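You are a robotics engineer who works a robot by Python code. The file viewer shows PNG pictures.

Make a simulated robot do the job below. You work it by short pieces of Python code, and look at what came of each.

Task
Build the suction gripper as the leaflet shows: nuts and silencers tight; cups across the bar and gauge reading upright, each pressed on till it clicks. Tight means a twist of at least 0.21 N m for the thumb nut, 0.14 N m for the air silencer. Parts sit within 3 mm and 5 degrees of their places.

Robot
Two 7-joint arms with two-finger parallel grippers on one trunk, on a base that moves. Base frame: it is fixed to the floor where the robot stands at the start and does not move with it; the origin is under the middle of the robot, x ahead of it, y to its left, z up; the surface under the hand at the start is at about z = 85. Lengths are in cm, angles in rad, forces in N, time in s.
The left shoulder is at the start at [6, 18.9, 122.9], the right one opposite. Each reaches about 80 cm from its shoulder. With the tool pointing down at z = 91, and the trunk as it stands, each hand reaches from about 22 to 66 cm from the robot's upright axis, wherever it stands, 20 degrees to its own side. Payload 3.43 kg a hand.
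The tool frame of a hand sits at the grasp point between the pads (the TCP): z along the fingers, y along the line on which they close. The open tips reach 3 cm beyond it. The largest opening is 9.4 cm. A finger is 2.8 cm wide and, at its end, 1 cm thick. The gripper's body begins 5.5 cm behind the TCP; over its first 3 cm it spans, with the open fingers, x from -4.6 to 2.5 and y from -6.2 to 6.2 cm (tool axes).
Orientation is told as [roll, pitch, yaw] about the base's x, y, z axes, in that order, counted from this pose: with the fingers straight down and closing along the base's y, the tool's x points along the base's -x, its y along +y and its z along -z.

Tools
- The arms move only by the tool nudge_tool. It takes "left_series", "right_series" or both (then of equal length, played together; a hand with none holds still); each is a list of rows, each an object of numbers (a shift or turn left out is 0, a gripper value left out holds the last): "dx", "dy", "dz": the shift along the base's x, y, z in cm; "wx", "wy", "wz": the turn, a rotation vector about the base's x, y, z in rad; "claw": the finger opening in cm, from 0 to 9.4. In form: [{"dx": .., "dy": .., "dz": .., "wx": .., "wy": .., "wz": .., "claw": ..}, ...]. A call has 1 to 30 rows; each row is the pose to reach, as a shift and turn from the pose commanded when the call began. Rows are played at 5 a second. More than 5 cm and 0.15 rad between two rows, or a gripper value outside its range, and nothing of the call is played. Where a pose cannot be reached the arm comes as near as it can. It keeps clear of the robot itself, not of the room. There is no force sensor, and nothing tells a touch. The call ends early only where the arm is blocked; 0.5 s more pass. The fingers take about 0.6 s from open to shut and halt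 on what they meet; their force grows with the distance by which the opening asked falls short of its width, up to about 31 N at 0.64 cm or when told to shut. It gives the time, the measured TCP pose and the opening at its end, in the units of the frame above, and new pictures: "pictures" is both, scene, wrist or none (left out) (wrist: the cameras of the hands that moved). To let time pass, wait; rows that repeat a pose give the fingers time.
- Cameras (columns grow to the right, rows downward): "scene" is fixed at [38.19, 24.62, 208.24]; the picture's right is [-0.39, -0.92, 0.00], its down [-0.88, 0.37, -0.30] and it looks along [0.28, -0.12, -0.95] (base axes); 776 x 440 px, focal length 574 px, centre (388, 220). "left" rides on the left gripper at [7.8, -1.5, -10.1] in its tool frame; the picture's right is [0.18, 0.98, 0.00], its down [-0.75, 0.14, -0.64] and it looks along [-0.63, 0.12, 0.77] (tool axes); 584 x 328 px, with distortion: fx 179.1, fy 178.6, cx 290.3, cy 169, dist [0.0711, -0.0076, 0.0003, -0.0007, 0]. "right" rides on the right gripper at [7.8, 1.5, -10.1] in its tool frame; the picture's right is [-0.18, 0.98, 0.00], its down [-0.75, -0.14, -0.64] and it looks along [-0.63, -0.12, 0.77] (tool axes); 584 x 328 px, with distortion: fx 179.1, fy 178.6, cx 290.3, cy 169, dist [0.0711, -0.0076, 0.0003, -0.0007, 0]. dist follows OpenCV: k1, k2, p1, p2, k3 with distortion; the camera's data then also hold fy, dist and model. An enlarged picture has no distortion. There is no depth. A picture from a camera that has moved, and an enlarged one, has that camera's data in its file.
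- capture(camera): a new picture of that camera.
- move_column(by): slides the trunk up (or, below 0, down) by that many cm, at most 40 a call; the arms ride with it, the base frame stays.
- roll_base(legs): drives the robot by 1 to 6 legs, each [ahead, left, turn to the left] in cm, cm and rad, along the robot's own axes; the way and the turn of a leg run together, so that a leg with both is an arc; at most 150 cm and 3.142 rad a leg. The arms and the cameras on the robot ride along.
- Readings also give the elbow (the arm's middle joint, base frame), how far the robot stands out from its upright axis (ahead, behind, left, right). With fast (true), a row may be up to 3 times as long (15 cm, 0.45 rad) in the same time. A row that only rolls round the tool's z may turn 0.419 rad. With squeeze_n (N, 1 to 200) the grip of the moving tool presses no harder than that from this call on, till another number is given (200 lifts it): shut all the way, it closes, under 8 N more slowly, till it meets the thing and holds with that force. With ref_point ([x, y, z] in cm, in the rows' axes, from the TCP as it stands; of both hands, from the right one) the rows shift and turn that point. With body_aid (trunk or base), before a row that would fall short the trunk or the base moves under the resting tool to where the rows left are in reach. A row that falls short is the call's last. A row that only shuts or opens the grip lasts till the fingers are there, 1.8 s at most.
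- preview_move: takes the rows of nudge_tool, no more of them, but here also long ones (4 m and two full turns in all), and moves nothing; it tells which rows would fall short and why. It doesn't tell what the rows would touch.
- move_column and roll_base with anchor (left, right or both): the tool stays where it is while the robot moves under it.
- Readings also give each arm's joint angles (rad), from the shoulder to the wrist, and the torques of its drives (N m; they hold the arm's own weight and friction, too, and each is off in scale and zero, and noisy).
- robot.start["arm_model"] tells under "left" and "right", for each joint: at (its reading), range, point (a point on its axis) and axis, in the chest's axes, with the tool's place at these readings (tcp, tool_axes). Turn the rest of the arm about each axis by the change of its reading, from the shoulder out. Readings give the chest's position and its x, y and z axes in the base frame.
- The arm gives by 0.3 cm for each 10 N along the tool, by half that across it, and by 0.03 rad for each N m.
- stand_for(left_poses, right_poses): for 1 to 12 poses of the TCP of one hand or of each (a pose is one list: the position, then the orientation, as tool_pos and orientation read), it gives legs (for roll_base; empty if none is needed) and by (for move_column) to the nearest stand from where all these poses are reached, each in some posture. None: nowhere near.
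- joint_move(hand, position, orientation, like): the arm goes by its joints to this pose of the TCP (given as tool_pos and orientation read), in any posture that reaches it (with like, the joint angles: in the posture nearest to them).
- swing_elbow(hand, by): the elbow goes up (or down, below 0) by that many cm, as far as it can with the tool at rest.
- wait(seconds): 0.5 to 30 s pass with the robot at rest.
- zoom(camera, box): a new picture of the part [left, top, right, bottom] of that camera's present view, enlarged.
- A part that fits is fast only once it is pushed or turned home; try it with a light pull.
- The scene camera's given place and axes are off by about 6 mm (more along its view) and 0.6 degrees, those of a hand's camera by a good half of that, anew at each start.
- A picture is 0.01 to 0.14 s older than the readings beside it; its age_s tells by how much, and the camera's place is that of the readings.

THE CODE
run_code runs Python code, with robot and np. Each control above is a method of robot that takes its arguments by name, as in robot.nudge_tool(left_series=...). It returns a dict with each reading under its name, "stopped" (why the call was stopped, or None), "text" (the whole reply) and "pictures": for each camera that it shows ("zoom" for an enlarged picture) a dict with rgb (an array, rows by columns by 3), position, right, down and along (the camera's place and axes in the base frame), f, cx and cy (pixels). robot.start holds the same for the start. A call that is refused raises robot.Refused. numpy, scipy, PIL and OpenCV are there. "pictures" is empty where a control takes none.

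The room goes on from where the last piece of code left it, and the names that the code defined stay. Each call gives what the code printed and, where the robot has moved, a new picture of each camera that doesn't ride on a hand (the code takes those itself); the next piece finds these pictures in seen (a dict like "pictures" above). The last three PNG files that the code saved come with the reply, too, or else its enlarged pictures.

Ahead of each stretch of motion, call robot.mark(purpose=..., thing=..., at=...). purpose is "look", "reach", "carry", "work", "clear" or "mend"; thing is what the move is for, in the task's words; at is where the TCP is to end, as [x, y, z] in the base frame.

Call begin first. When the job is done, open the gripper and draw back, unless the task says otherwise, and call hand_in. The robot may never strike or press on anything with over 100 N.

Request:
begin()

```text
The code runs in /workdir/runs/start0.
clock: 0.0
left_tool_pos: [23.77, 38.11, 120.33]
left_orientation: [0.001, 0.0, -0.002]
left_opening: 9.4
left_joint angles: [0.829, 0.009, -0.063, 2.288, 0.0, 0.908, -0.829]
left_joint torques: [-0.2, -4.92, -5.72, -6.71, 0.01, -0.02, 0.0]
left_elbow: [7.74, 20.71, 154.98]
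right_tool_pos: [34.08, -41.23, 115.29]
right_orientation: [-0.001, 0.0, -0.001]
right_opening: 9.38
right_joint angles: [0.67, 0.368, -0.07, 2.03, -0.002, 0.812, -0.668]
right_joint torques: [0.54, -13.64, -9.93, -4.39, -0.02, 0.02, -0.05]
right_elbow: [16.64, -27.43, 151.85]
trunk travel left (down, up): [-80.1, 18.9]
robot x, y, heading: [0.0, 0.04, 0.002]
stands out: [39.5, 23.0, 44.4, 47.3]
chest position: [0.02, 0.13, 122.89]
chest axes: [[1.0, 0.0, -0.0006], [0.0, 1.0, 0.0002], [0.0006, -0.0002, 1.0]]
at 0 s; pictures: scene
```

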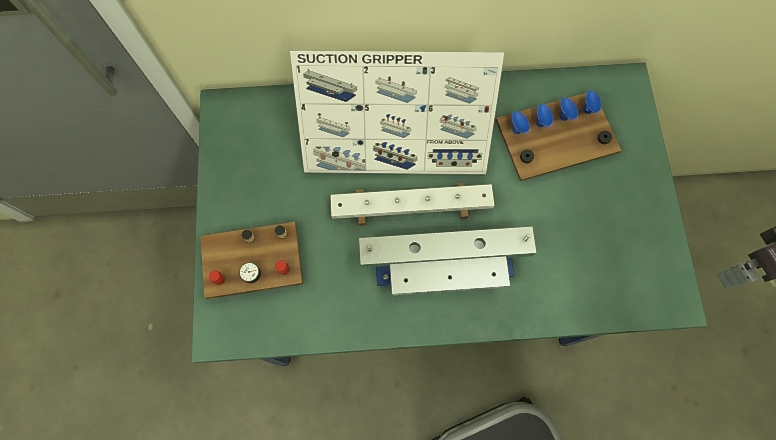

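```python
from PIL import Image
import json
print({k:(v if k not in('pictures',) else None) for k,v in robot.start.items()})
def save(p,name):
    Image.fromarray(np.asarray(p['rgb']).astype(np.uint8)).save(name)
def z(cam,box,name):
    r=robot.zoom(camera=cam,box=box)
    p=r['pictures']['zoom']; save(p,name); return p
p=z('scene',[285,45,510,180],'leaf.png'); print(p['rgb'].shape,{k:v for k,v in p.items() if k!='rgb'})
p=z('scene',[320,170,550,305],'base.png')
```

```text
{'stopped': None, 'text': 'clock: 0.0\nleft_tool_pos: [23.77, 38.11, 120.33]\nleft_orientation: [0.001, 0.0, -0.002]\nleft_opening: 9.4\nleft_joint angles: [0.829, 0.009, -0.063, 2.288, 0.0, 0.908, -0.829]\nleft_joint torques: [-0.2, -4.92, -5.72, -6.71, 0.01, -0.02, 0.0]\nleft_elbow: [7.74, 20.71, 154.98]\nright_tool_pos: [34.08, -41.23, 115.29]\nright_orientation: [-0.001, 0.0, -0.001]\nright_opening: 9.38\nright_joint angles: [0.67, 0.368, -0.07, 2.03, -0.002, 0.812, -0.668]\nright_joint torques: [0.54, -13.64, -9.93, -4.39, -0.02, 0.02, -0.05]\nright_elbow: [16.64, -27.43, 151.85]\ntrunk travel left (down, up): [-80.1, 18.9]\nrobot x, y, heading: [0.0, 0.04, 0.002]\nstands out: [39.5, 23.0, 44.4, 47.3]\nchest position: [0.02, 0.13, 122.89]\nchest axes: [[1.0, 0.0, -0.0006], [0.0, 1.0, 0.0002], [0.0006, -0.0002, 1.0]]', 'clock': 0.0, 'left_tool_pos': [23.77, 38.11, 120.33], 'left_orientation': [0.001, 0.0, -0.002], 'left_opening': 9.4, 'left_joint angles': [0.829, 0.009, -0.063, 2.288, 0.0, 0.908, -0.829], 'left_joint torques': [-0.2, -4.92, -5.72, -6.71, 0.01, -0.02, 0.0], 'left_elbow': [7.74, 20.71, 154.98], 'right_tool_pos': [34.08, -41.23, 115.29], 'right_orientation': [-0.001, 0.0, -0.001], 'right_opening': 9.38, 'right_joint angles': [0.67, 0.368, -0.07, 2.03, -0.002, 0.812, -0.668], 'right_joint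 torques': [0.54, -13.64, -9.93, -4.39, -0.02, 0.02, -0.05], 'right_elbow': [16.64, -27.43, 151.85], 'trunk travel left (down, up)': [-80.1, 18.9], 'robot x, y, heading': [0.0, 0.04, 0.002], 'stands out': [39.5, 23.0, 44.4, 47.3], 'chest position': [0.02, 0.13, 122.89], 'chest axes': [[1.0, 0.0, -0.0006], [0.0, 1.0, 0.0002], [0.0006, -0.0002, 1.0]], 'pictures': None, 'arm_model': {'left': {'at': [0.82955, 0.0082, -0.06248, 2.28725, -0.00035, 0.90844, -0.82938], 'range': [[-2.25147, 2.25147], [-0.31416, 2.70526], [-0.45379, 1.65806], [0.03491, 2.56563], [-2.86234, 2.86234], [-2.00713, 0.95993], [-3.00197, 3.00197]], 'point': [[5.93, 18.91, -9.96], [5.92, 18.91, 0.04], [6.0, 19.01, 15.92], [7.75, 20.93, 31.96], [13.8, 27.54, 29.37], [23.6, 38.23, 18.07], [23.6, 38.23, 11.07]], 'axis': [[-0.0006, 0.0002, 1.0], [-0.7376, 0.6752, -0.0006], [-0.7376, 0.6752, -0.0006], [-0.7376, 0.6752, -0.0006], [-0.5329, -0.5815, 0.6147], [-0.7374, 0.6754, -0.0003], [-0.0005, -0.0001, 1.0]], 'slides': [False, False, False, False, False, False, False], 'tcp': [23.61, 38.23, -2.43], 'tool_axes': [[-1.0, 0.0001, -0.0005], [0.0001, 1.0, 0.0001], [0.0005, 0.0001, -1.0]]}, 'right': {'at': [0.67021, 0.36792, -0.06981, 2.03052, -0.00122, 0.81193, -0.66898], 'range': [[-2.25147, 2.25147], [-0.31416, 2.70526], [-0.45379, 1.65806], [0.03491, 2.56563], [-2.86234, 2.86234], [-2.00713, 0.95993], [-3.00197, 3.00197]], 'point': [[5.93, -18.86, -9.95], [5.92, -18.86, 0.05], [10.39, -22.4, 14.86], [16.63, -27.36, 29.03], [23.43, -32.74, 25.6], [33.9, -41.04, 12.97], [33.91, -41.05, 5.97]], 'axis': [[0.0006, -0.0002, -1.0], [0.6212, 0.7837, 0.0002], [0.6212, 0.7837, 0.0002], [0.6212, 0.7837, 0.0002], [0.5696, -0.4513, -0.6869], [0.6206, 0.7842, -0.0006], [0.0009, -0.0015, -1.0]], 'slides': [False, False, False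, False, False, False, False], 'tcp': [33.92, -41.07, -7.53], 'tool_axes': [[-1.0, 0.0005, -0.0009], [0.0005, 1.0, -0.0015], [0.0009, -0.0015, -1.0]]}}}
(440, 776, 3) {'position': array([ 38.19,  24.62, 208.24]), 'right': array([-0.3855, -0.9227,  0.    ]), 'down': array([-0.8802,  0.3677, -0.2999]), 'along': array([ 0.2768, -0.1156, -0.954 ]), 'f': 1871.6, 'cx': 357.0, 'cy': 570.4, 'age_s': 0.033}
at 0 s; pictures: leaf.png, base.png
```

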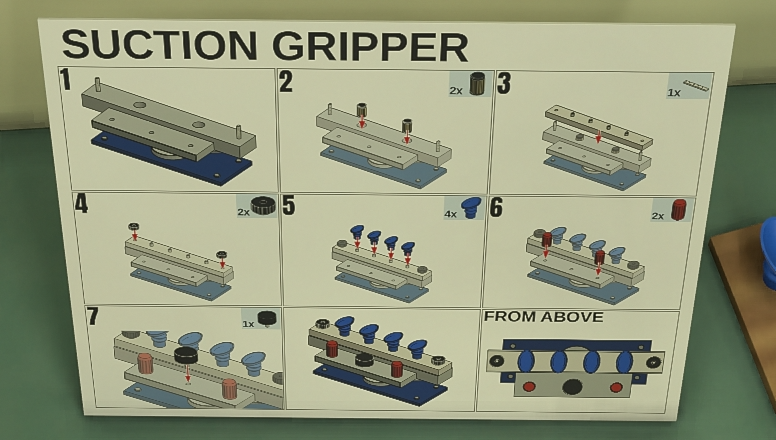

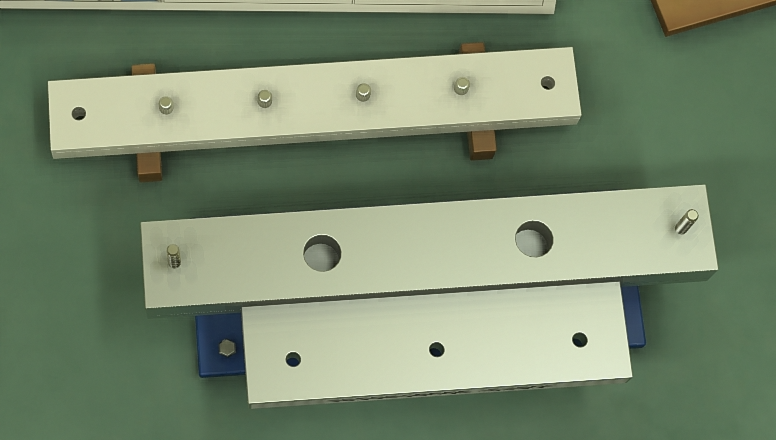

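```python
p=z('scene',[290,62,430,142],'l1.png')
p=z('scene',[385,62,505,140],'l2.png')
p=z('scene',[295,110,425,180],'l3.png')
```

```text
at 0 s; pictures: l1.png, l2.png, l3.png
```

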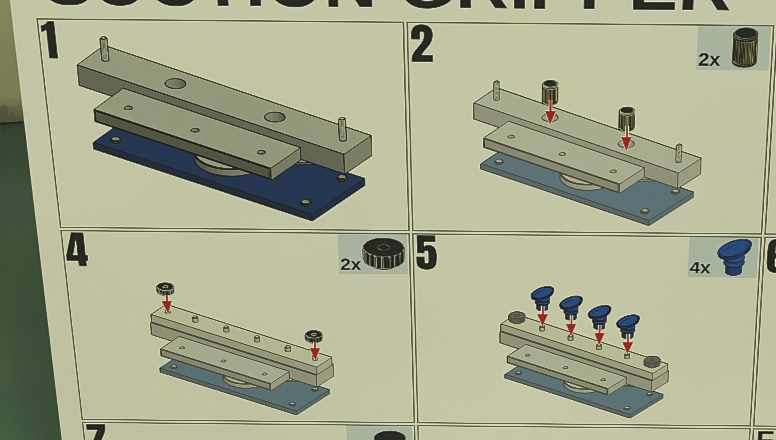

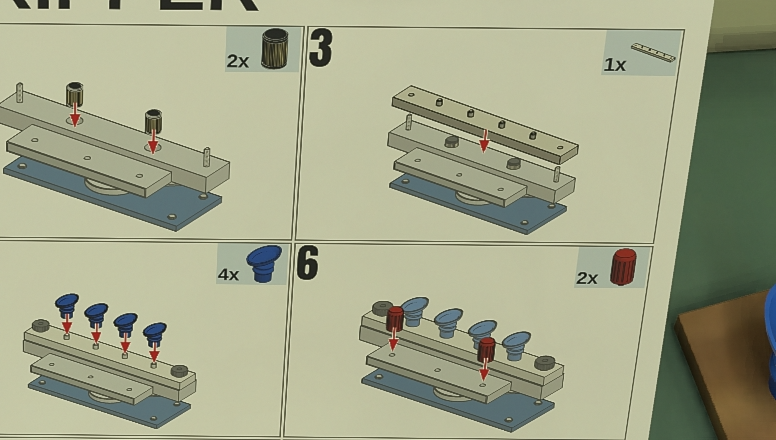

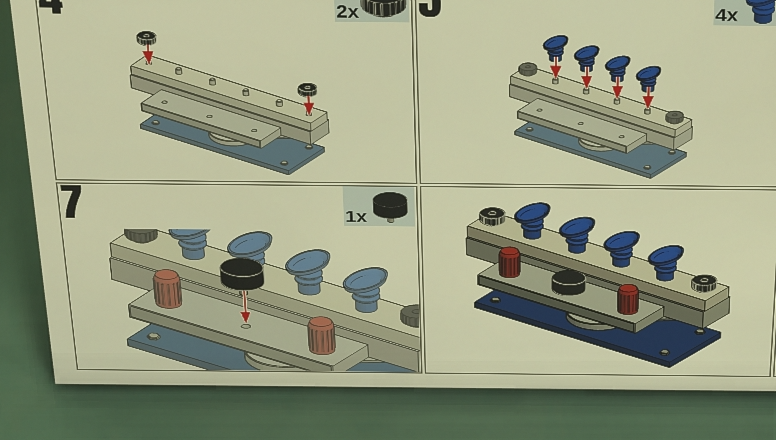

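```python
p=z('scene',[368,105,498,179],'l4.png')
pL=z('scene',[190,215,330,305],'trayL.png')
pR=z('scene',[485,85,635,185],'trayR.png')
```

```text
at 0 s; pictures: l4.png, trayL.png, trayR.png
```

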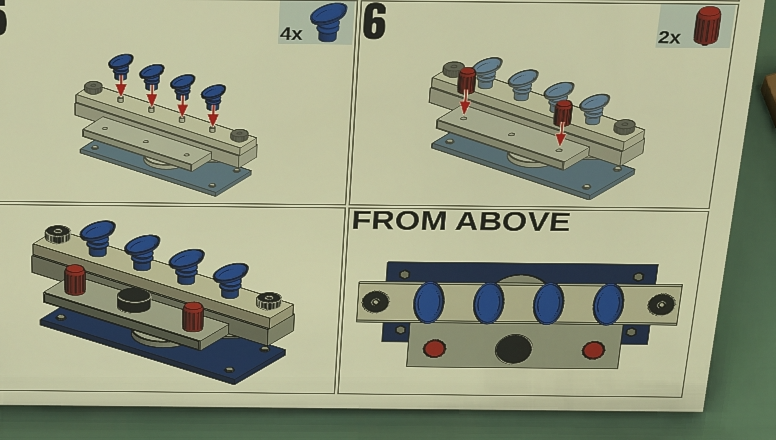

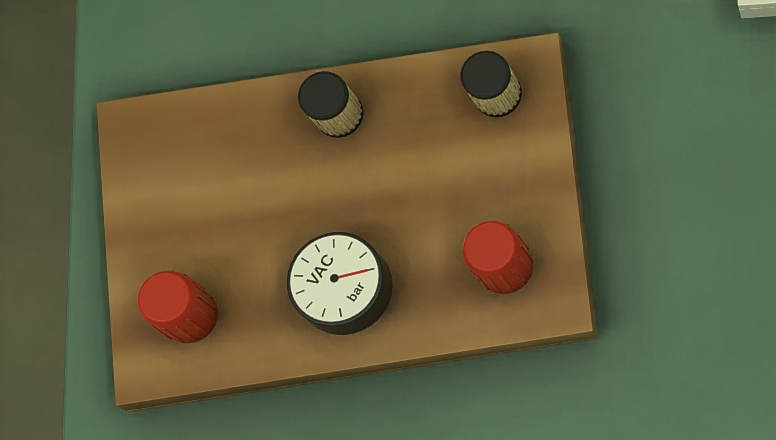

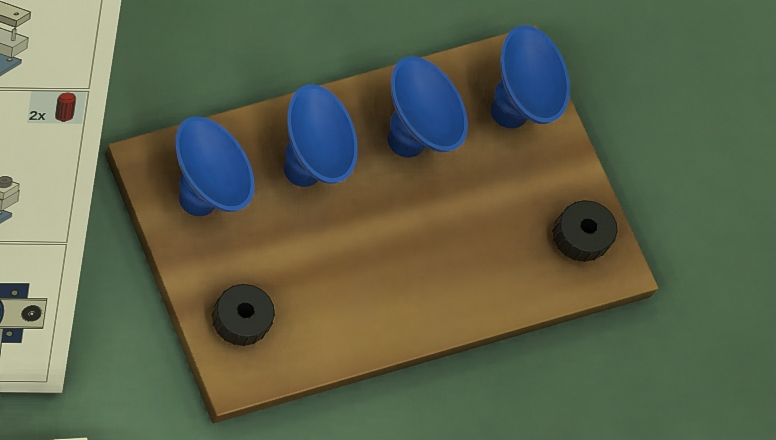

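```python
import cv2
from scipy.spatial.transform import Rotation as Rot
np.set_printoptions(precision=3,suppress=True)
S=robot.capture(camera='scene')['pictures']['scene']
print({k:v for k,v in S.items() if k!='rgb'})
def ray(p,u,v):
    if 'dist' in p and p['dist'] is not None:
        K=np.array([[p['f'],0,p['cx']],[0,p.get('fy',p['f']),p['cy']],[0,0,1.]])
        x,y=cv2.undistortPointsIter(np.array([[[u,v]]],float),K,np.array(p['dist'],float),None,None,(3,100,1e-9))[0,0]
    else:
        x=(u-p['cx'])/p['f'];y=(v-p['cy'])/p['f']
    d=np.array(p['along'])+x*np.array(p['right'])+y*np.array(p['down'])
    return np.array(p['position'],float),d/np.linalg.norm(d)
def hit(p,u,v,zz):
    o,d=ray(p,u,v); return o+d*(zz-o[2])/d[2]
def proj(p,X):
    X=np.asarray(X,float)-np.array(p['position'])
    c=np.array([X@np.array(p['right']),X@np.array(p['down']),X@np.array(p['along'])])
    x,y=c[0]/c[2],c[1]/c[2]
    if 'dist' in p and p['dist'] is not None:
        k1,k2,p1,p2,k3=p['dist']; r2=x*x+y*y; k=1+k1*r2+k2*r2**2+k3*r2**3
        x,y=x*k+2*p1*x*y+p2*(r2+2*x*x), y*k+p1*(r2+2*y*y)+2*p2*x*y
    return np.array([p['cx']+p['f']*x,p['cy']+p.get('fy',p['f'])*y])
for n,(u,v,zz) in dict(t1=(200,90,85),t2=(645,63,85),t3=(706,325,85),t4=(192,361,85),studL=(369,250,93),studR=(525,240,93),pL=(415,247,93),pR=(480,243,93),
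   barL=(340,205,88),barR=(484,195,88),h1=(405,280,92),h2=(450,277,92),h3=(493,274,92),f1=(247,235,89),f2=(280,230,89),s1=(215,276,90),g=(249,271,89),s2=(281,266,90),
   n1=(527,156,88),n2=(604,137,88),c1=(520,121,90),c4=(592,101,90),lf1=(305,172,85),lf2=(486,174,85)).items():
    print(n,hit(S,u,v,zz))
for c in('left','right'):
    p=robot.capture(camera=c)['pictures'][c]; save(p,c+'.png'); print({k:v for k,v in p.items() if k!='rgb'})
```

```text
{'position': array([ 38.19,  24.62, 208.24]), 'right': array([-0.386, -0.923,  0.   ]), 'down': array([-0.88 ,  0.368, -0.3  ]), 'along': array([ 0.277, -0.116, -0.954]), 'f': 574.2, 'cx': 388.0, 'cy': 220.0, 'age_s': 0.033}
t1 [121.958  38.981  85.   ]
t2 [ 86.938 -64.294  85.   ]
t3 [ 26.261 -43.712  85.   ]
t4 [61.245 59.356 85.   ]
studL [67.137 16.793 93.   ]
studR [ 56.611 -13.968  93.   ]
pL [64.055  7.753 93.   ]
pR [59.636 -5.05  93.   ]
barL [80.383 18.511 88.   ]
barR [ 70.222 -11.911  88.   ]
h1 [58.647 12.293 92.   ]
h2 [55.654  3.502 92.   ]
h3 [52.809 -4.937 92.   ]
f1 [81.39  39.569 89.   ]
f2 [79.707 32.62  89.   ]
s1 [75.121 48.462 90.   ]
g [73.688 41.695 89.   ]
s2 [71.814 34.993 90.   ]
n1 [ 74.969 -25.007  88.   ]
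n2 [ 72.39  -43.491  88.   ]
c1 [ 82.737 -26.633  90.   ]
c4 [ 80.915 -44.27   90.   ]
lf1 [92.067 22.9   85.   ]
lf2 [ 75.497 -15.472  85.   ]
{'position': array([ 16.04,  36.72, 130.5 ]), 'right': array([-0.185,  0.983,  0.001]), 'down': array([0.754, 0.141, 0.641]), 'along': array([ 0.63 ,  0.119, -0.767]), 'f': 179.1, 'cx': 290.3, 'cy': 169.0, 'fy': 178.6, 'dist': array([ 0.071, -0.008,  0.   , -0.001,  0.   ]), 'model': 'radial', 'age_s': 0.045}
{'position': array([ 26.29, -39.67, 125.21]), 'right': array([ 0.183,  0.983, -0.003]), 'down': array([ 0.754, -0.138,  0.642]), 'along': array([ 0.631, -0.119, -0.766]), 'f': 179.1, 'cx': 290.3, 'cy': 169.0, 'fy': 178.6, 'dist': array([ 0.071, -0.008,  0.   , -0.001,  0.   ]), 'model': 'radial', 'age_s': 0.029}
at 0 s; pictures: left.png, right.png
```

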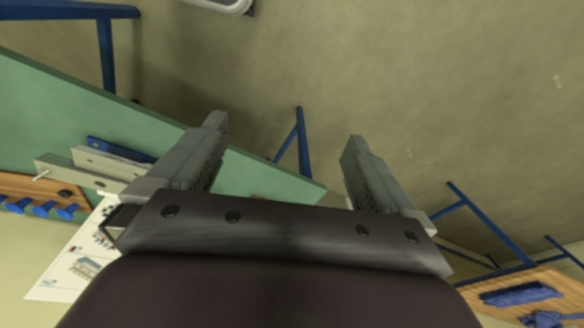

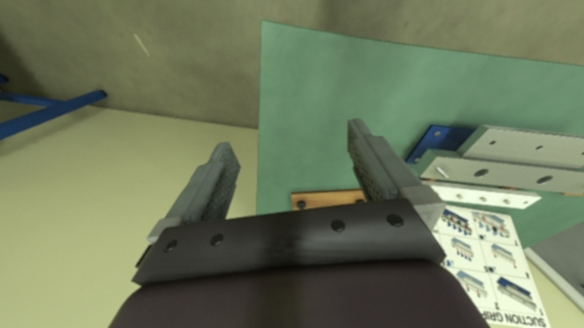

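```python
p=z('scene',[400,300,620,440],'b.png')
for zz in (20,30,40): print(zz,hit(S,525,398,zz),hit(S,435,438,zz),hit(S,560,438,zz))
print(hit(S,285,362,3),hit(S,565,342,3))
th=-0.326
def P(x,y,zz,yaw=th): return [x,y,zz,0,0,yaw]
L=[P(81.4,39.6,90),P(75,48.5,90),P(64,7.8,97),P(59.6,-5,97),P(75.3,3.3,90),P(52.8,-4.9,96)]
R=[P(75,-25,89),P(72.4,-43.5,89),P(82.7,-26.6,91),P(80.9,-44.3,91),P(67.1,16.8,99),P(56.6,-14,99)]
for a,b in((L,R),(L,None),(None,R)):
    kw={}
    if a: kw['left_poses']=a
    if b: kw['right_poses']=b
    try: print(robot.stand_for(**kw))
    except Exception as e: print('E',e)
p=z('left',[0,0,380,214],'lz.png')
```

```text
20 [ 22.361 -15.252  20.   ] [22.514 15.537 20.   ] [  7.72  -19.871  20.   ]
30 [ 23.202 -13.134  30.   ] [23.346 16.02  30.   ] [  9.339 -17.508  30.   ]
40 [ 24.043 -11.016  40.   ] [24.179 16.502 40.   ] [ 10.958 -15.144  40.   ]
[63.796 52.735  3.   ] [ 32.332 -40.297   3.   ]
{'stopped': None, 'text': 'legs: [[30.0, 0.0, 0.0]]\nby: -10.0', 'legs': [[30.0, 0.0, 0.0]], 'by': -10.0, 'pictures': {}}
{'stopped': None, 'text': 'legs: [[30.0, 7.5, 0.0]]\nby: -10.0', 'legs': [[30.0, 7.5, 0.0]], 'by': -10.0, 'pictures': {}}
{'stopped': None, 'text': 'legs: [[30.0, 0.0, 0.0]]\nby: -10.0', 'legs': [[30.0, 0.0, 0.0]], 'by': -10.0, 'pictures': {}}
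at 0 s; pictures: scene, b.png, lz.png
```

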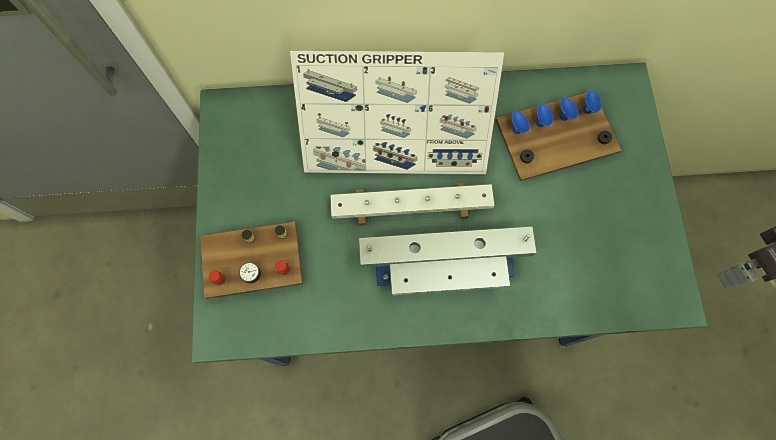

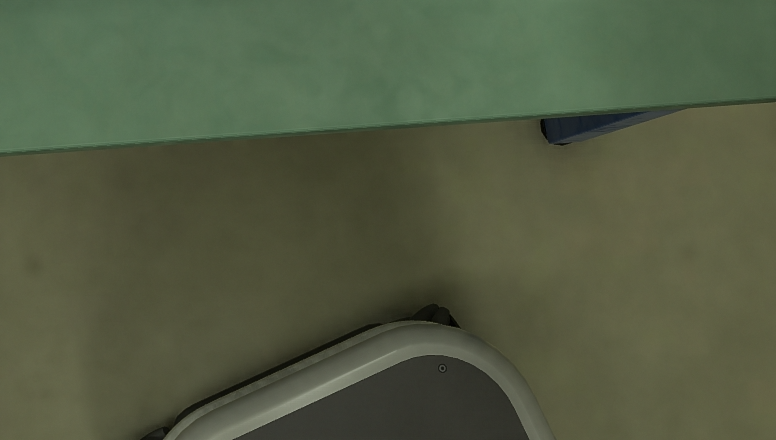

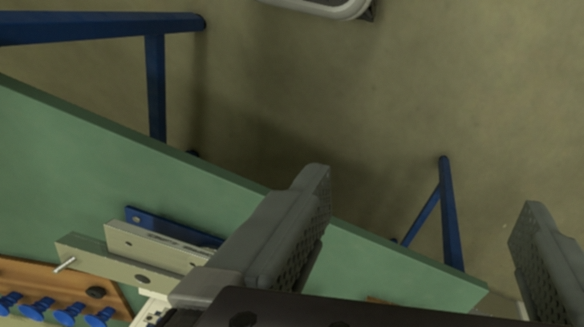

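```python
Z0={}
for n,b in dict(aL=[345,220,475,294],aR=[425,220,555,294],aF=[385,235,515,309],bL=[320,170,450,244],bR=[385,165,515,239],tL=[195,222,325,296],tR1=[495,100,625,174],tR2=[500,80,630,154],gr=[700,230,776,304]).items():
    Z0[n]=z('scene',b,'s_'+n+'.png')
Z0['r1']=z('right',[400,110,584,214],'r1.png')
Z0['l1']=z('left',[0,120,184,224],'l1.png')
save(Z0['gr'],'gr.png')
```

```text
at 0 s; pictures: r1.png, l1.png, gr.png
```

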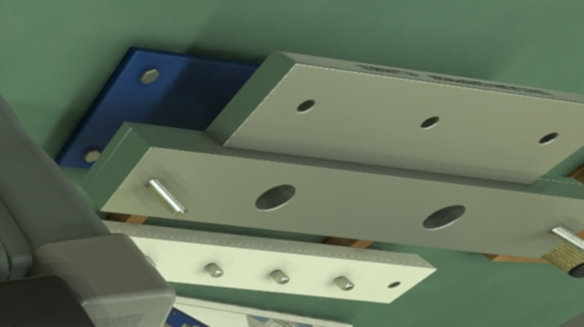

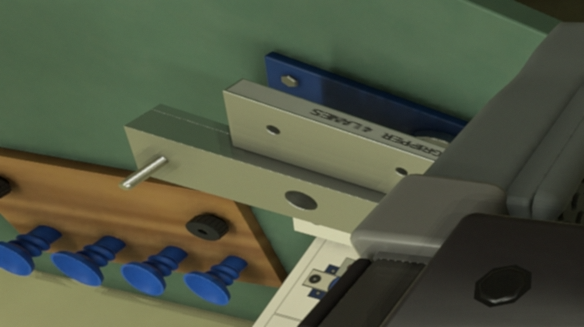

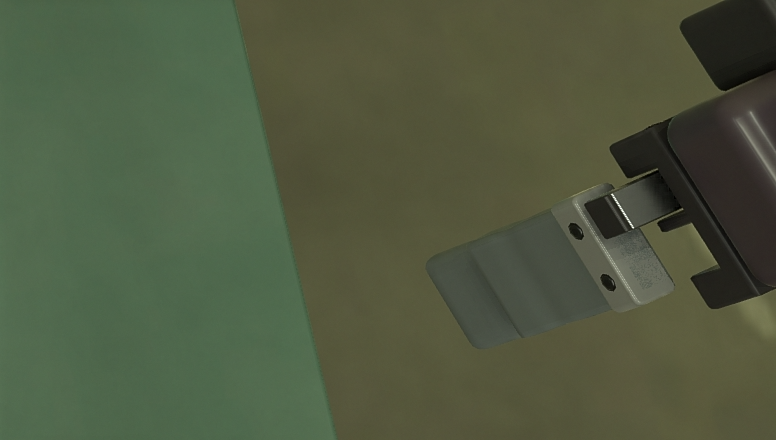

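```python
save(Z0['aL'],'a1.png');save(Z0['aR'],'a2.png');save(Z0['bL'],'a3.png')
def tri(*obs):
    A=np.zeros((3,3));b=np.zeros(3);rs=[]
    for p,u,v in obs:
        o,d=ray(p,u,v);M=np.eye(3)-np.outer(d,d);A+=M;b+=M@o;rs.append((o,d))
    X=np.linalg.solve(A,b)
    return X,[round(float(np.linalg.norm(np.cross(X-o,d))),2) for o,d in rs]
print({k:v for k,v in Z0['r1'].items() if k!='rgb'})
```

```text
{'position': array([ 26.29, -39.67, 125.21]), 'right': array([ 0.183,  0.983, -0.003]), 'down': array([ 0.754, -0.138,  0.642]), 'along': array([ 0.631, -0.119, -0.766]), 'f': 578.1, 'cx': -305.2, 'cy': 185.5, 'age_s': 0.029}
at 0 s; pictures: a1.png, a2.png, a3.png
```

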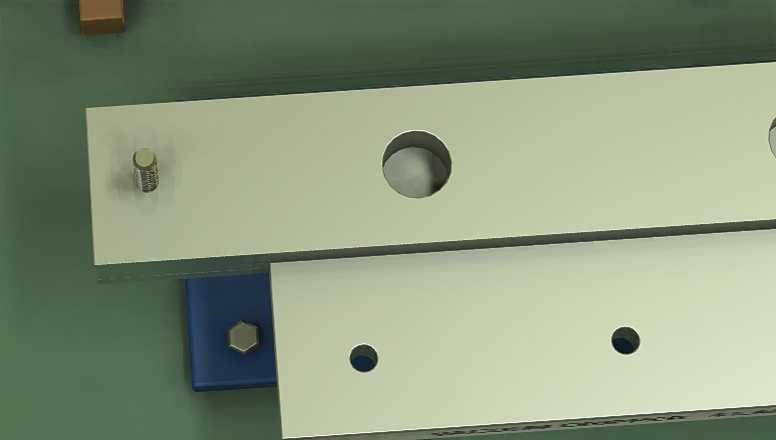

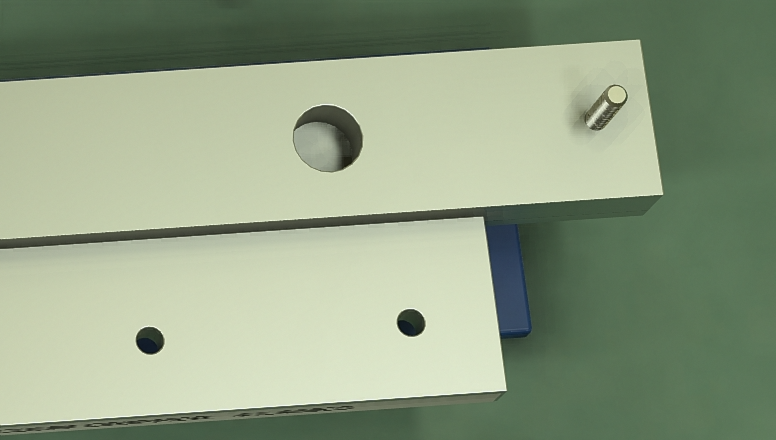

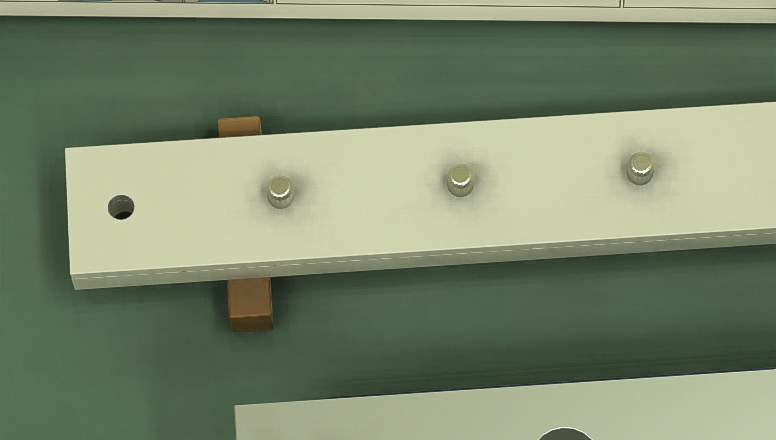

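```python
r1,l1,aL,aR,bL=[Z0[k] for k in('r1','l1','aL','aR','bL')]
T={'pL':[(r1,444,217),(l1,301,199),(aL,417,163)],'pR':[(r1,275,198),(aR,327,138)],
'h1':[(r1,548,138),(l1,273,130),(aL,363,357)],'h2':[(r1,430,122),(l1,402,171),(aL,625,340)],'h3':[(r1,306,106),(aR,411,322)],
'sLb':[(l1,164,160),(aL,147,182)],'sLt':[(l1,125,186),(aL,145,158)],'sRb':[(r1,153,183),(aR,595,121)],'sRt':[(r1,183,209),(aR,617,94)],
'barL':[(r1,394,285),(bL,121,207)],'sp1':[(r1,349,286),(bL,280,186)],'bolt':[(l1,290,82),(aL,243,337)]}
for k,o in T.items(): print(k,*tri(*o))
save(Z0['tL'],'a1.png');save(Z0['tR1'],'a2.png');save(Z0['tR2'],'a3.png')
```

```text
pL [59.194  3.387 98.3  ] [0.98, 6.23, 6.32]
pR [59.533 -4.702 94.725] [0.28, 0.28]
h1 [52.945  6.18  98.544] [1.85, 7.94, 8.04]
h2 [55.436  3.474 93.736] [0.2, 0.28, 0.38]
h3 [52.737 -4.833 93.461] [0.23, 0.23]
sLb [ 51.802  11.362 110.242] [12.51, 12.51]
sLt [ 51.991  11.187 112.092] [12.58, 12.58]
sRb [ 56.511 -13.493  94.753] [0.28, 0.28]
sRt [ 56.443 -13.496  97.694] [0.09, 0.09]
barL [80.412 18.36  88.679] [0.27, 0.27]
sp1 [78.486 12.768 89.655] [0.17, 0.17]
bolt [ 50.13   10.805 101.783] [10.37, 10.37]
at 0 s; pictures: a1.png, a2.png, a3.png
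```

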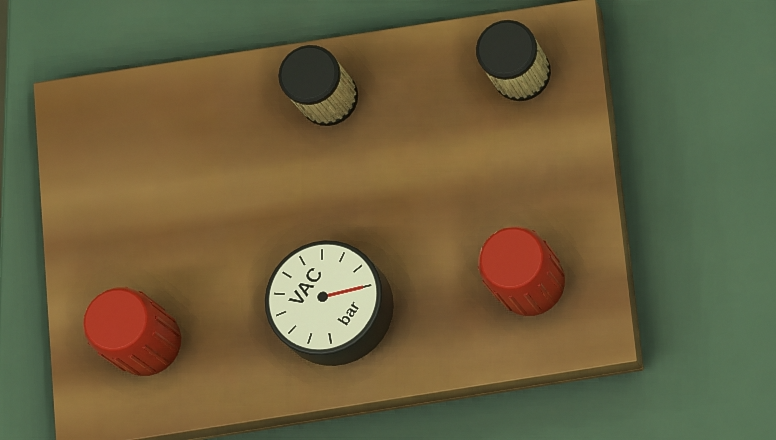

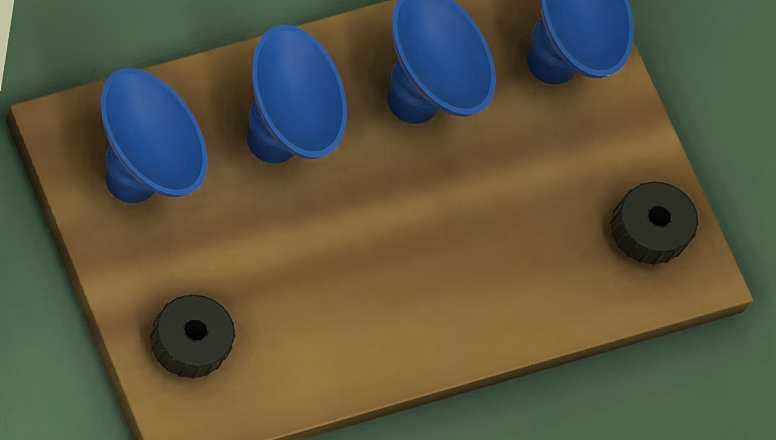

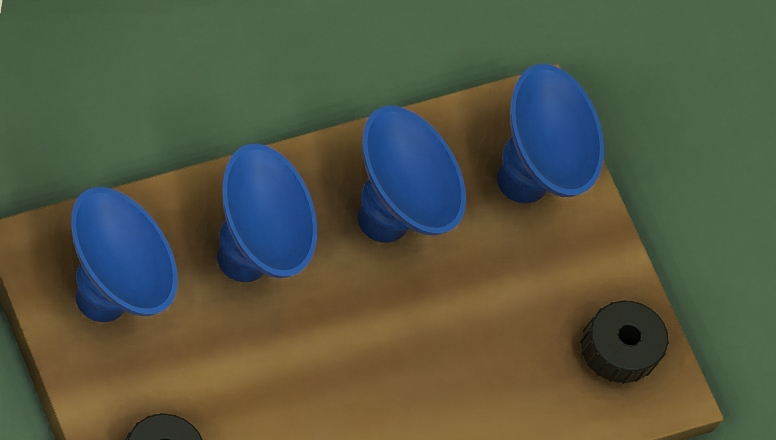

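```python
T={'pL':[(r1,444,217),(aL,417,163)],'pR':[(r1,275,198),(aR,327,138),(l1,301,199)],
'h1':[(r1,548,138),(aL,363,357)],'h2':[(r1,430,122),(l1,402,171),(aL,625,340)],'h3':[(r1,306,106),(aR,411,322),(l1,273,130)],
'sRb':[(r1,153,183),(aR,595,121),(l1,164,160)],'sRt':[(r1,183,209),(aR,617,94),(l1,125,186)],
'n1':[(l1,207,229),(Z0['tR1'],195,329)],'c1':[(l1,208,289),(Z0['tR1'],155,132)],'c2':[(l1,146,277),(Z0['tR1'],300,91)]}
for k,o in T.items(): print(k,*tri(*o))
for x in (95,105,115,130):
    print(x,robot.stand_for(left_poses=[P(x,10,95)],right_poses=[P(x,-20,95)])['text'].replace('\n',' '))
AM=robot.start['arm_model']
def fk(h,q,full=False):
    m=AM[h];R=np.eye(3);t=np.zeros(3);pts=[]
    for i in range(7):
        a=np.array(m['axis'][i]);a=a/np.linalg.norm(a);p=np.array(m['point'][i])
        pts.append(R@p+t)
        Ri=Rot.from_rotvec(a*(q[i]-m['at'][i])).as_matrix()
        t=R@(p-Ri@p)+t;R=R@Ri
    X=R@np.array(m['tcp'])+t;A=R@np.array(m['tool_axes']).T
    return (X,A,pts) if full else (X,A)
print(fk('left',robot.start['left_joint angles']))
```

```text
pL [63.775  7.958 94.733] [0.2, 0.2]
pR [59.29  -4.933 94.98 ] [0.28, 0.45, 0.34]
h1 [58.489 12.219 93.438] [0.18, 0.18]
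h2 [55.436  3.474 93.736] [0.2, 0.28, 0.38]
h3 [52.548 -5.055 93.808] [0.24, 0.42, 0.3]
sRb [ 56.29  -13.659  95.071] [0.28, 0.43, 0.28]
sRt [ 56.219 -13.672  98.081] [0.16, 0.36, 0.32]
n1 [ 74.944 -25.517  87.752] [0.3, 0.3]
c1 [ 82.    -26.643  90.555] [0.29, 0.29]
c2 [ 81.523 -32.766  90.169] [0.33, 0.33]
95 legs: [[45.0, 7.5, 0.0]] by: 0.0
105 legs: [[52.5, 15.0, 0.0], [0.0, 0.0, -0.262]] by: 0.0
115 legs: None by: None
130 legs: None by: None
(array([23.619, 38.21 , -2.455]), array([[-1.   ,  0.   ,  0.   ],
       [ 0.   ,  1.   , -0.001],
       [-0.   , -0.001, -1.   ]]))
at 0 s; pictures: scene
```

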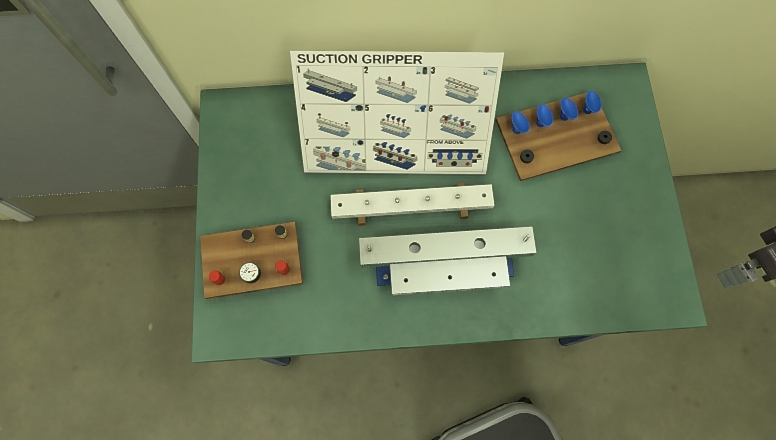

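```python
ST={}
def upd(r):
    ST['r']=r
    return r
def show(r,hs=('left','right')):
    print('t',r['clock'],'stopped',r['stopped'])
    for h in hs:
        if h+'_tool_pos' in r:
            print(h,r[h+'_tool_pos'],r[h+'_orientation'],'open',r[h+'_opening'],'q',r.get(h+'_joint angles'),'tau',r.get(h+'_joint torques'))
robot.mark(purpose='reach',thing='filter',at=[41.8,38.1,120.3])
r=upd(robot.roll_base(legs=[[18,0,0]]));print(r['text'])
for c in('left','right'):
    p=robot.capture(camera=c)['pictures'][c]; save(p,c+'.png')
```

```text
clock: 2.1
left_tool_pos: [42.19, 38.16, 120.43]
left_orientation: [0.001, 0.002, -0.004]
left_opening: 9.4
left_joint angles: [0.829, 0.009, -0.063, 2.286, -0.002, 0.909, -0.829]
left_joint torques: [0.3, -5.59, -5.82, -6.5, 0.07, -0.05, -0.04]
left_elbow: [26.02, 20.63, 154.75]
right_tool_pos: [52.36, -41.17, 115.2]
right_orientation: [0.001, 0.002, -0.003]
right_opening: 9.38
right_joint angles: [0.67, 0.368, -0.07, 2.03, -0.002, 0.813, -0.668]
right_joint torques: [0.42, -14.45, -9.84, -3.97, -0.05, -0.04, -0.02]
right_elbow: [34.77, -27.24, 151.88]
trunk travel left (down, up): [-80.1, 18.9]
robot x, y, heading: [18.17, 0.45, -0.002]
stands out: [39.6, 23.1, 44.4, 47.3]
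chest position: [18.4, -0.09, 122.86]
chest axes: [[1.0, -0.0015, -0.0009], [0.0015, 1.0, 0.0002], [0.0009, -0.0002, 1.0]]
at 2 s; pictures: scene, left.png, right.png
```

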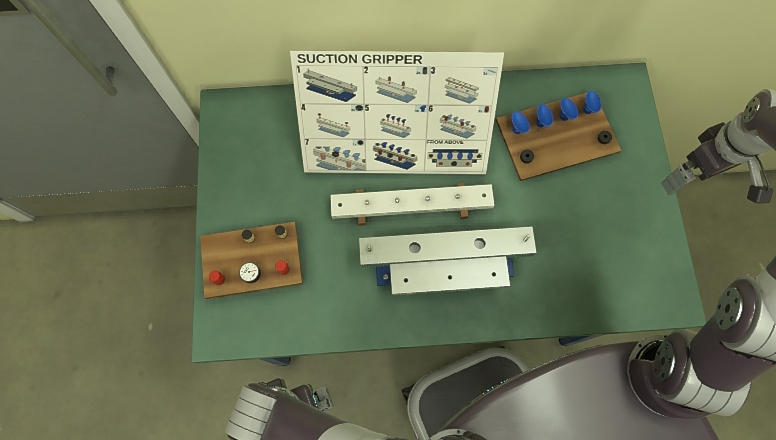

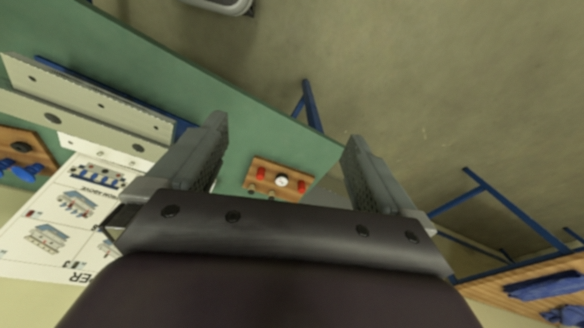

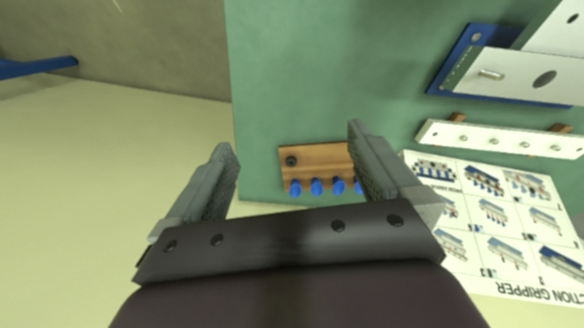

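```python
for zz in(100,110,120): print(zz,hit(S,500,384,zz),hit(S,560,357,zz),hit(S,620,343,zz))
def zs(h,box,name=None):
    r=robot.zoom(camera=h,box=[int(round(b)) for b in box]); p=r['pictures']['zoom']
    rr=ST['r']
    p['hand']=h
    if h!='scene':
        p['tp']=np.array(rr[h+'_tool_pos']);p['to']=np.array(rr[h+'_orientation'])
    if name: save(p,name)
    return p
Z1={}
Z1['lt']=zs('left',[230,145,330,201],'a1.png')
Z1['la']=zs('left',[0,40,200,152],'a2.png')
Z1['rt']=zs('right',[265,135,375,197])
Z1['ra']=zs('right',[410,10,584,160])
zs('scene',[390,320,620,440],'a3.png');
```

```text
100 [ 33.006   4.781 100.   ] [ 33.052  -7.493 100.   ] [ 31.014 -18.925 100.   ]
110 [ 33.485   6.614 110.   ] [ 33.526  -4.526 110.   ] [ 31.677 -14.902 110.   ]
120 [ 33.964   8.447 120.   ] [ 34.001  -1.559 120.   ] [ 32.34  -10.879 120.   ]
at 2 s; pictures: a1.png, a2.png, a3.png
```

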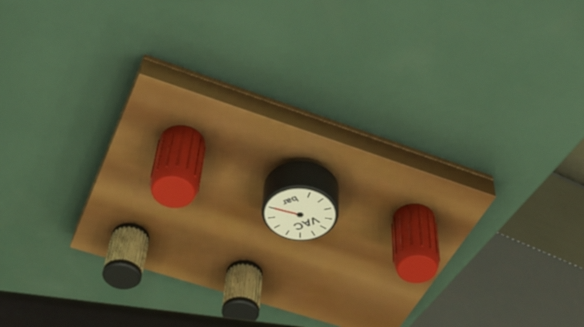

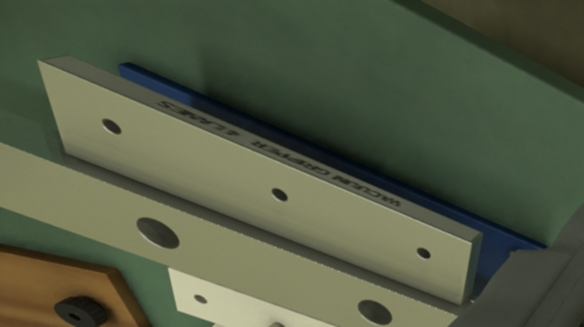

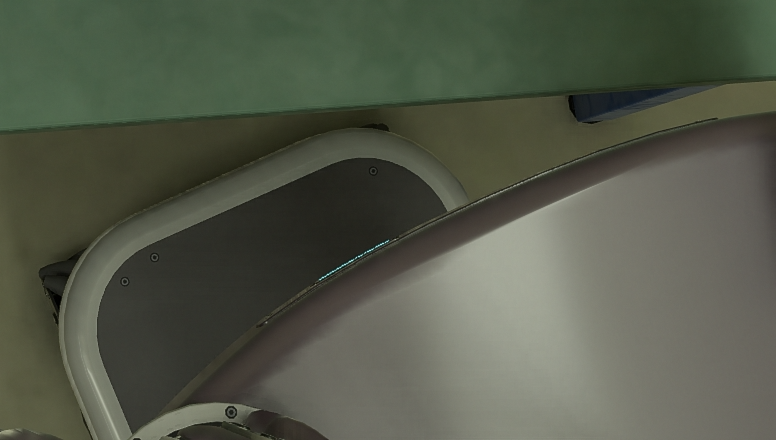

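```python
tL=Z0['tL'];lt=Z1['lt']
T={'f2':[(lt,122,275),(tL,506,48)],'f1':[(lt,242,308),(tL,309,74)],'s2':[(lt,175,191),(tL,511,257)],'s1':[(lt,417,268),(tL,115,319)],'g':[(lt,300,214),(tL,322,297)],
'trayc':[(lt,139,72),(tL,637,362)]}
for k,o in T.items(): print(k,*tri(*o))
def size(p,px,X): return px/p['f']*((np.array(X)-p['position'])@p['along'])
print('filter d',size(tL,61,[80,36,89]),'sil',size(tL,63,[73,40,90]),'gauge',size(tL,115,[73,40,89]),'pocket',size(aL,69,[64,8,94.7]),'hole',size(aL,28.5,[58,12,93.5]),'stud',size(aL,24,[67,17,97]),'barhole',size(bL,26.5,[80,18,88.6]),'spig',size(bL,27,[78,12,89]),'nut',size(Z0['tR1'],81,[75,-25,87.7]))
save(Z1['rt'],'a1.png');save(Z1['ra'],'a2.png')
p=zs('left',[110,95,280,225],'a3.png')
```

```text
f2 [79.028 32.346 90.785] [0.19, 0.19]
f1 [81.007 39.227 90.371] [0.19, 0.19]
s2 [71.568 34.734 91.375] [0.15, 0.15]
s1 [74.856 48.142 91.343] [0.2, 0.2]
g [73.128 41.406 90.199] [0.2, 0.2]
trayc [67.225 32.147 87.697] [0.19, 0.19]
filter d 2.215545583411434 sil 2.2263008786316774 gauge 4.096014116682286 pocket 2.372130435801312 hole 0.9716263003748828 stud 0.8081895970009373 barhole 0.9816024074507967 spig 0.9982127108716027 nut 3.105828092783505
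at 2 s; pictures: a1.png, a2.png, a3.png
```

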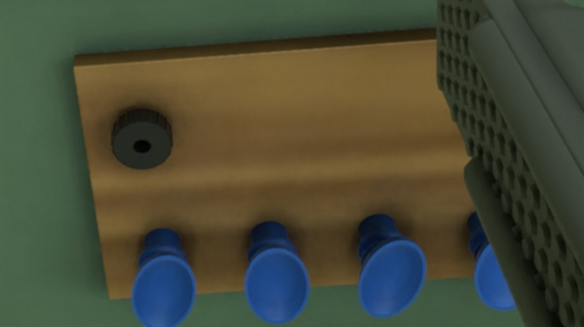

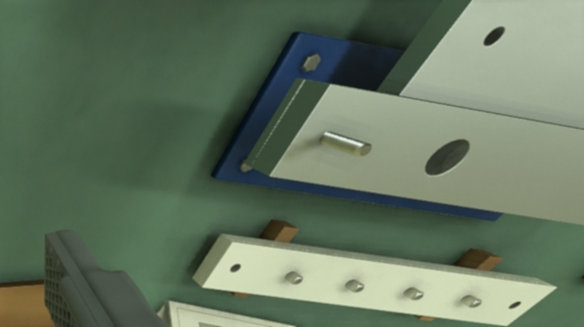

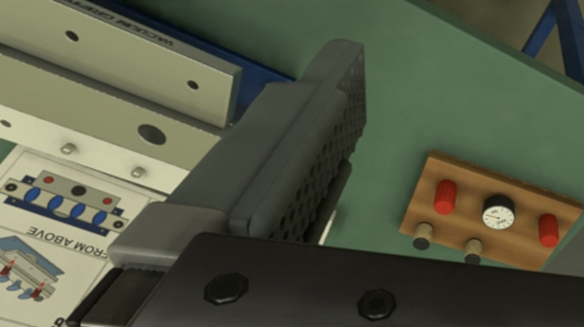

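```python
robot.mark(purpose='reach',thing='filter',at=[51,41,128.4])
r=upd(robot.roll_base(legs=[[9,2.5,0]]));show(r)
r=upd(robot.move_column(by=8));print(r['text'])
for c in('left','right'):
    p=robot.capture(camera=c)['pictures'][c]; save(p,c+'.png')
```

```text
t 3.9 stopped None
left [51.08, 40.71, 120.36] [0.001, 0.002, -0.004] open 9.4 q [0.829, 0.007, -0.063, 2.286, -0.002, 0.909, -0.829] tau [0.53, -5.3, -5.97, -6.18, 0.07, -0.08, -0.07]
right [61.29, -38.64, 115.18] [-0.001, 0.002, -0.003] open 9.38 q [0.67, 0.367, -0.07, 2.032, -0.002, 0.813, -0.668] tau [0.71, -14.27, -9.73, -4.25, -0.02, -0.16, -0.09]
clock: 5.4
left_tool_pos: [51.01, 40.6, 128.38]
left_orientation: [0.001, 0.002, -0.004]
left_opening: 9.4
left_joint angles: [0.831, 0.014, -0.07, 2.293, -0.002, 0.906, -0.829]
left_joint torques: [-0.22, -5.66, -5.81, -6.8, 0.04, 0.05, -0.02]
left_elbow: [34.85, 23.48, 163.17]
right_tool_pos: [61.21, -38.63, 123.26]
right_orientation: [0.001, 0.002, -0.003]
right_opening: 9.38
right_joint angles: [0.668, 0.367, -0.063, 2.026, -0.002, 0.812, -0.668]
right_joint torques: [0.47, -14.36, -9.58, -4.5, -0.07, 0.09, -0.02]
right_elbow: [43.89, -25.02, 159.78]
trunk travel left (down, up): [-88.1, 10.9]
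robot x, y, heading: [27.33, 2.33, -0.001]
stands out: [39.6, 24.9, 44.4, 47.3]
chest position: [27.44, 2.43, 130.83]
chest axes: [[1.0, -0.0015, -0.0008], [0.0015, 1.0, 0.0001], [0.0008, -0.0001, 1.0]]
at 5 s; pictures: scene, left.png, right.png
```

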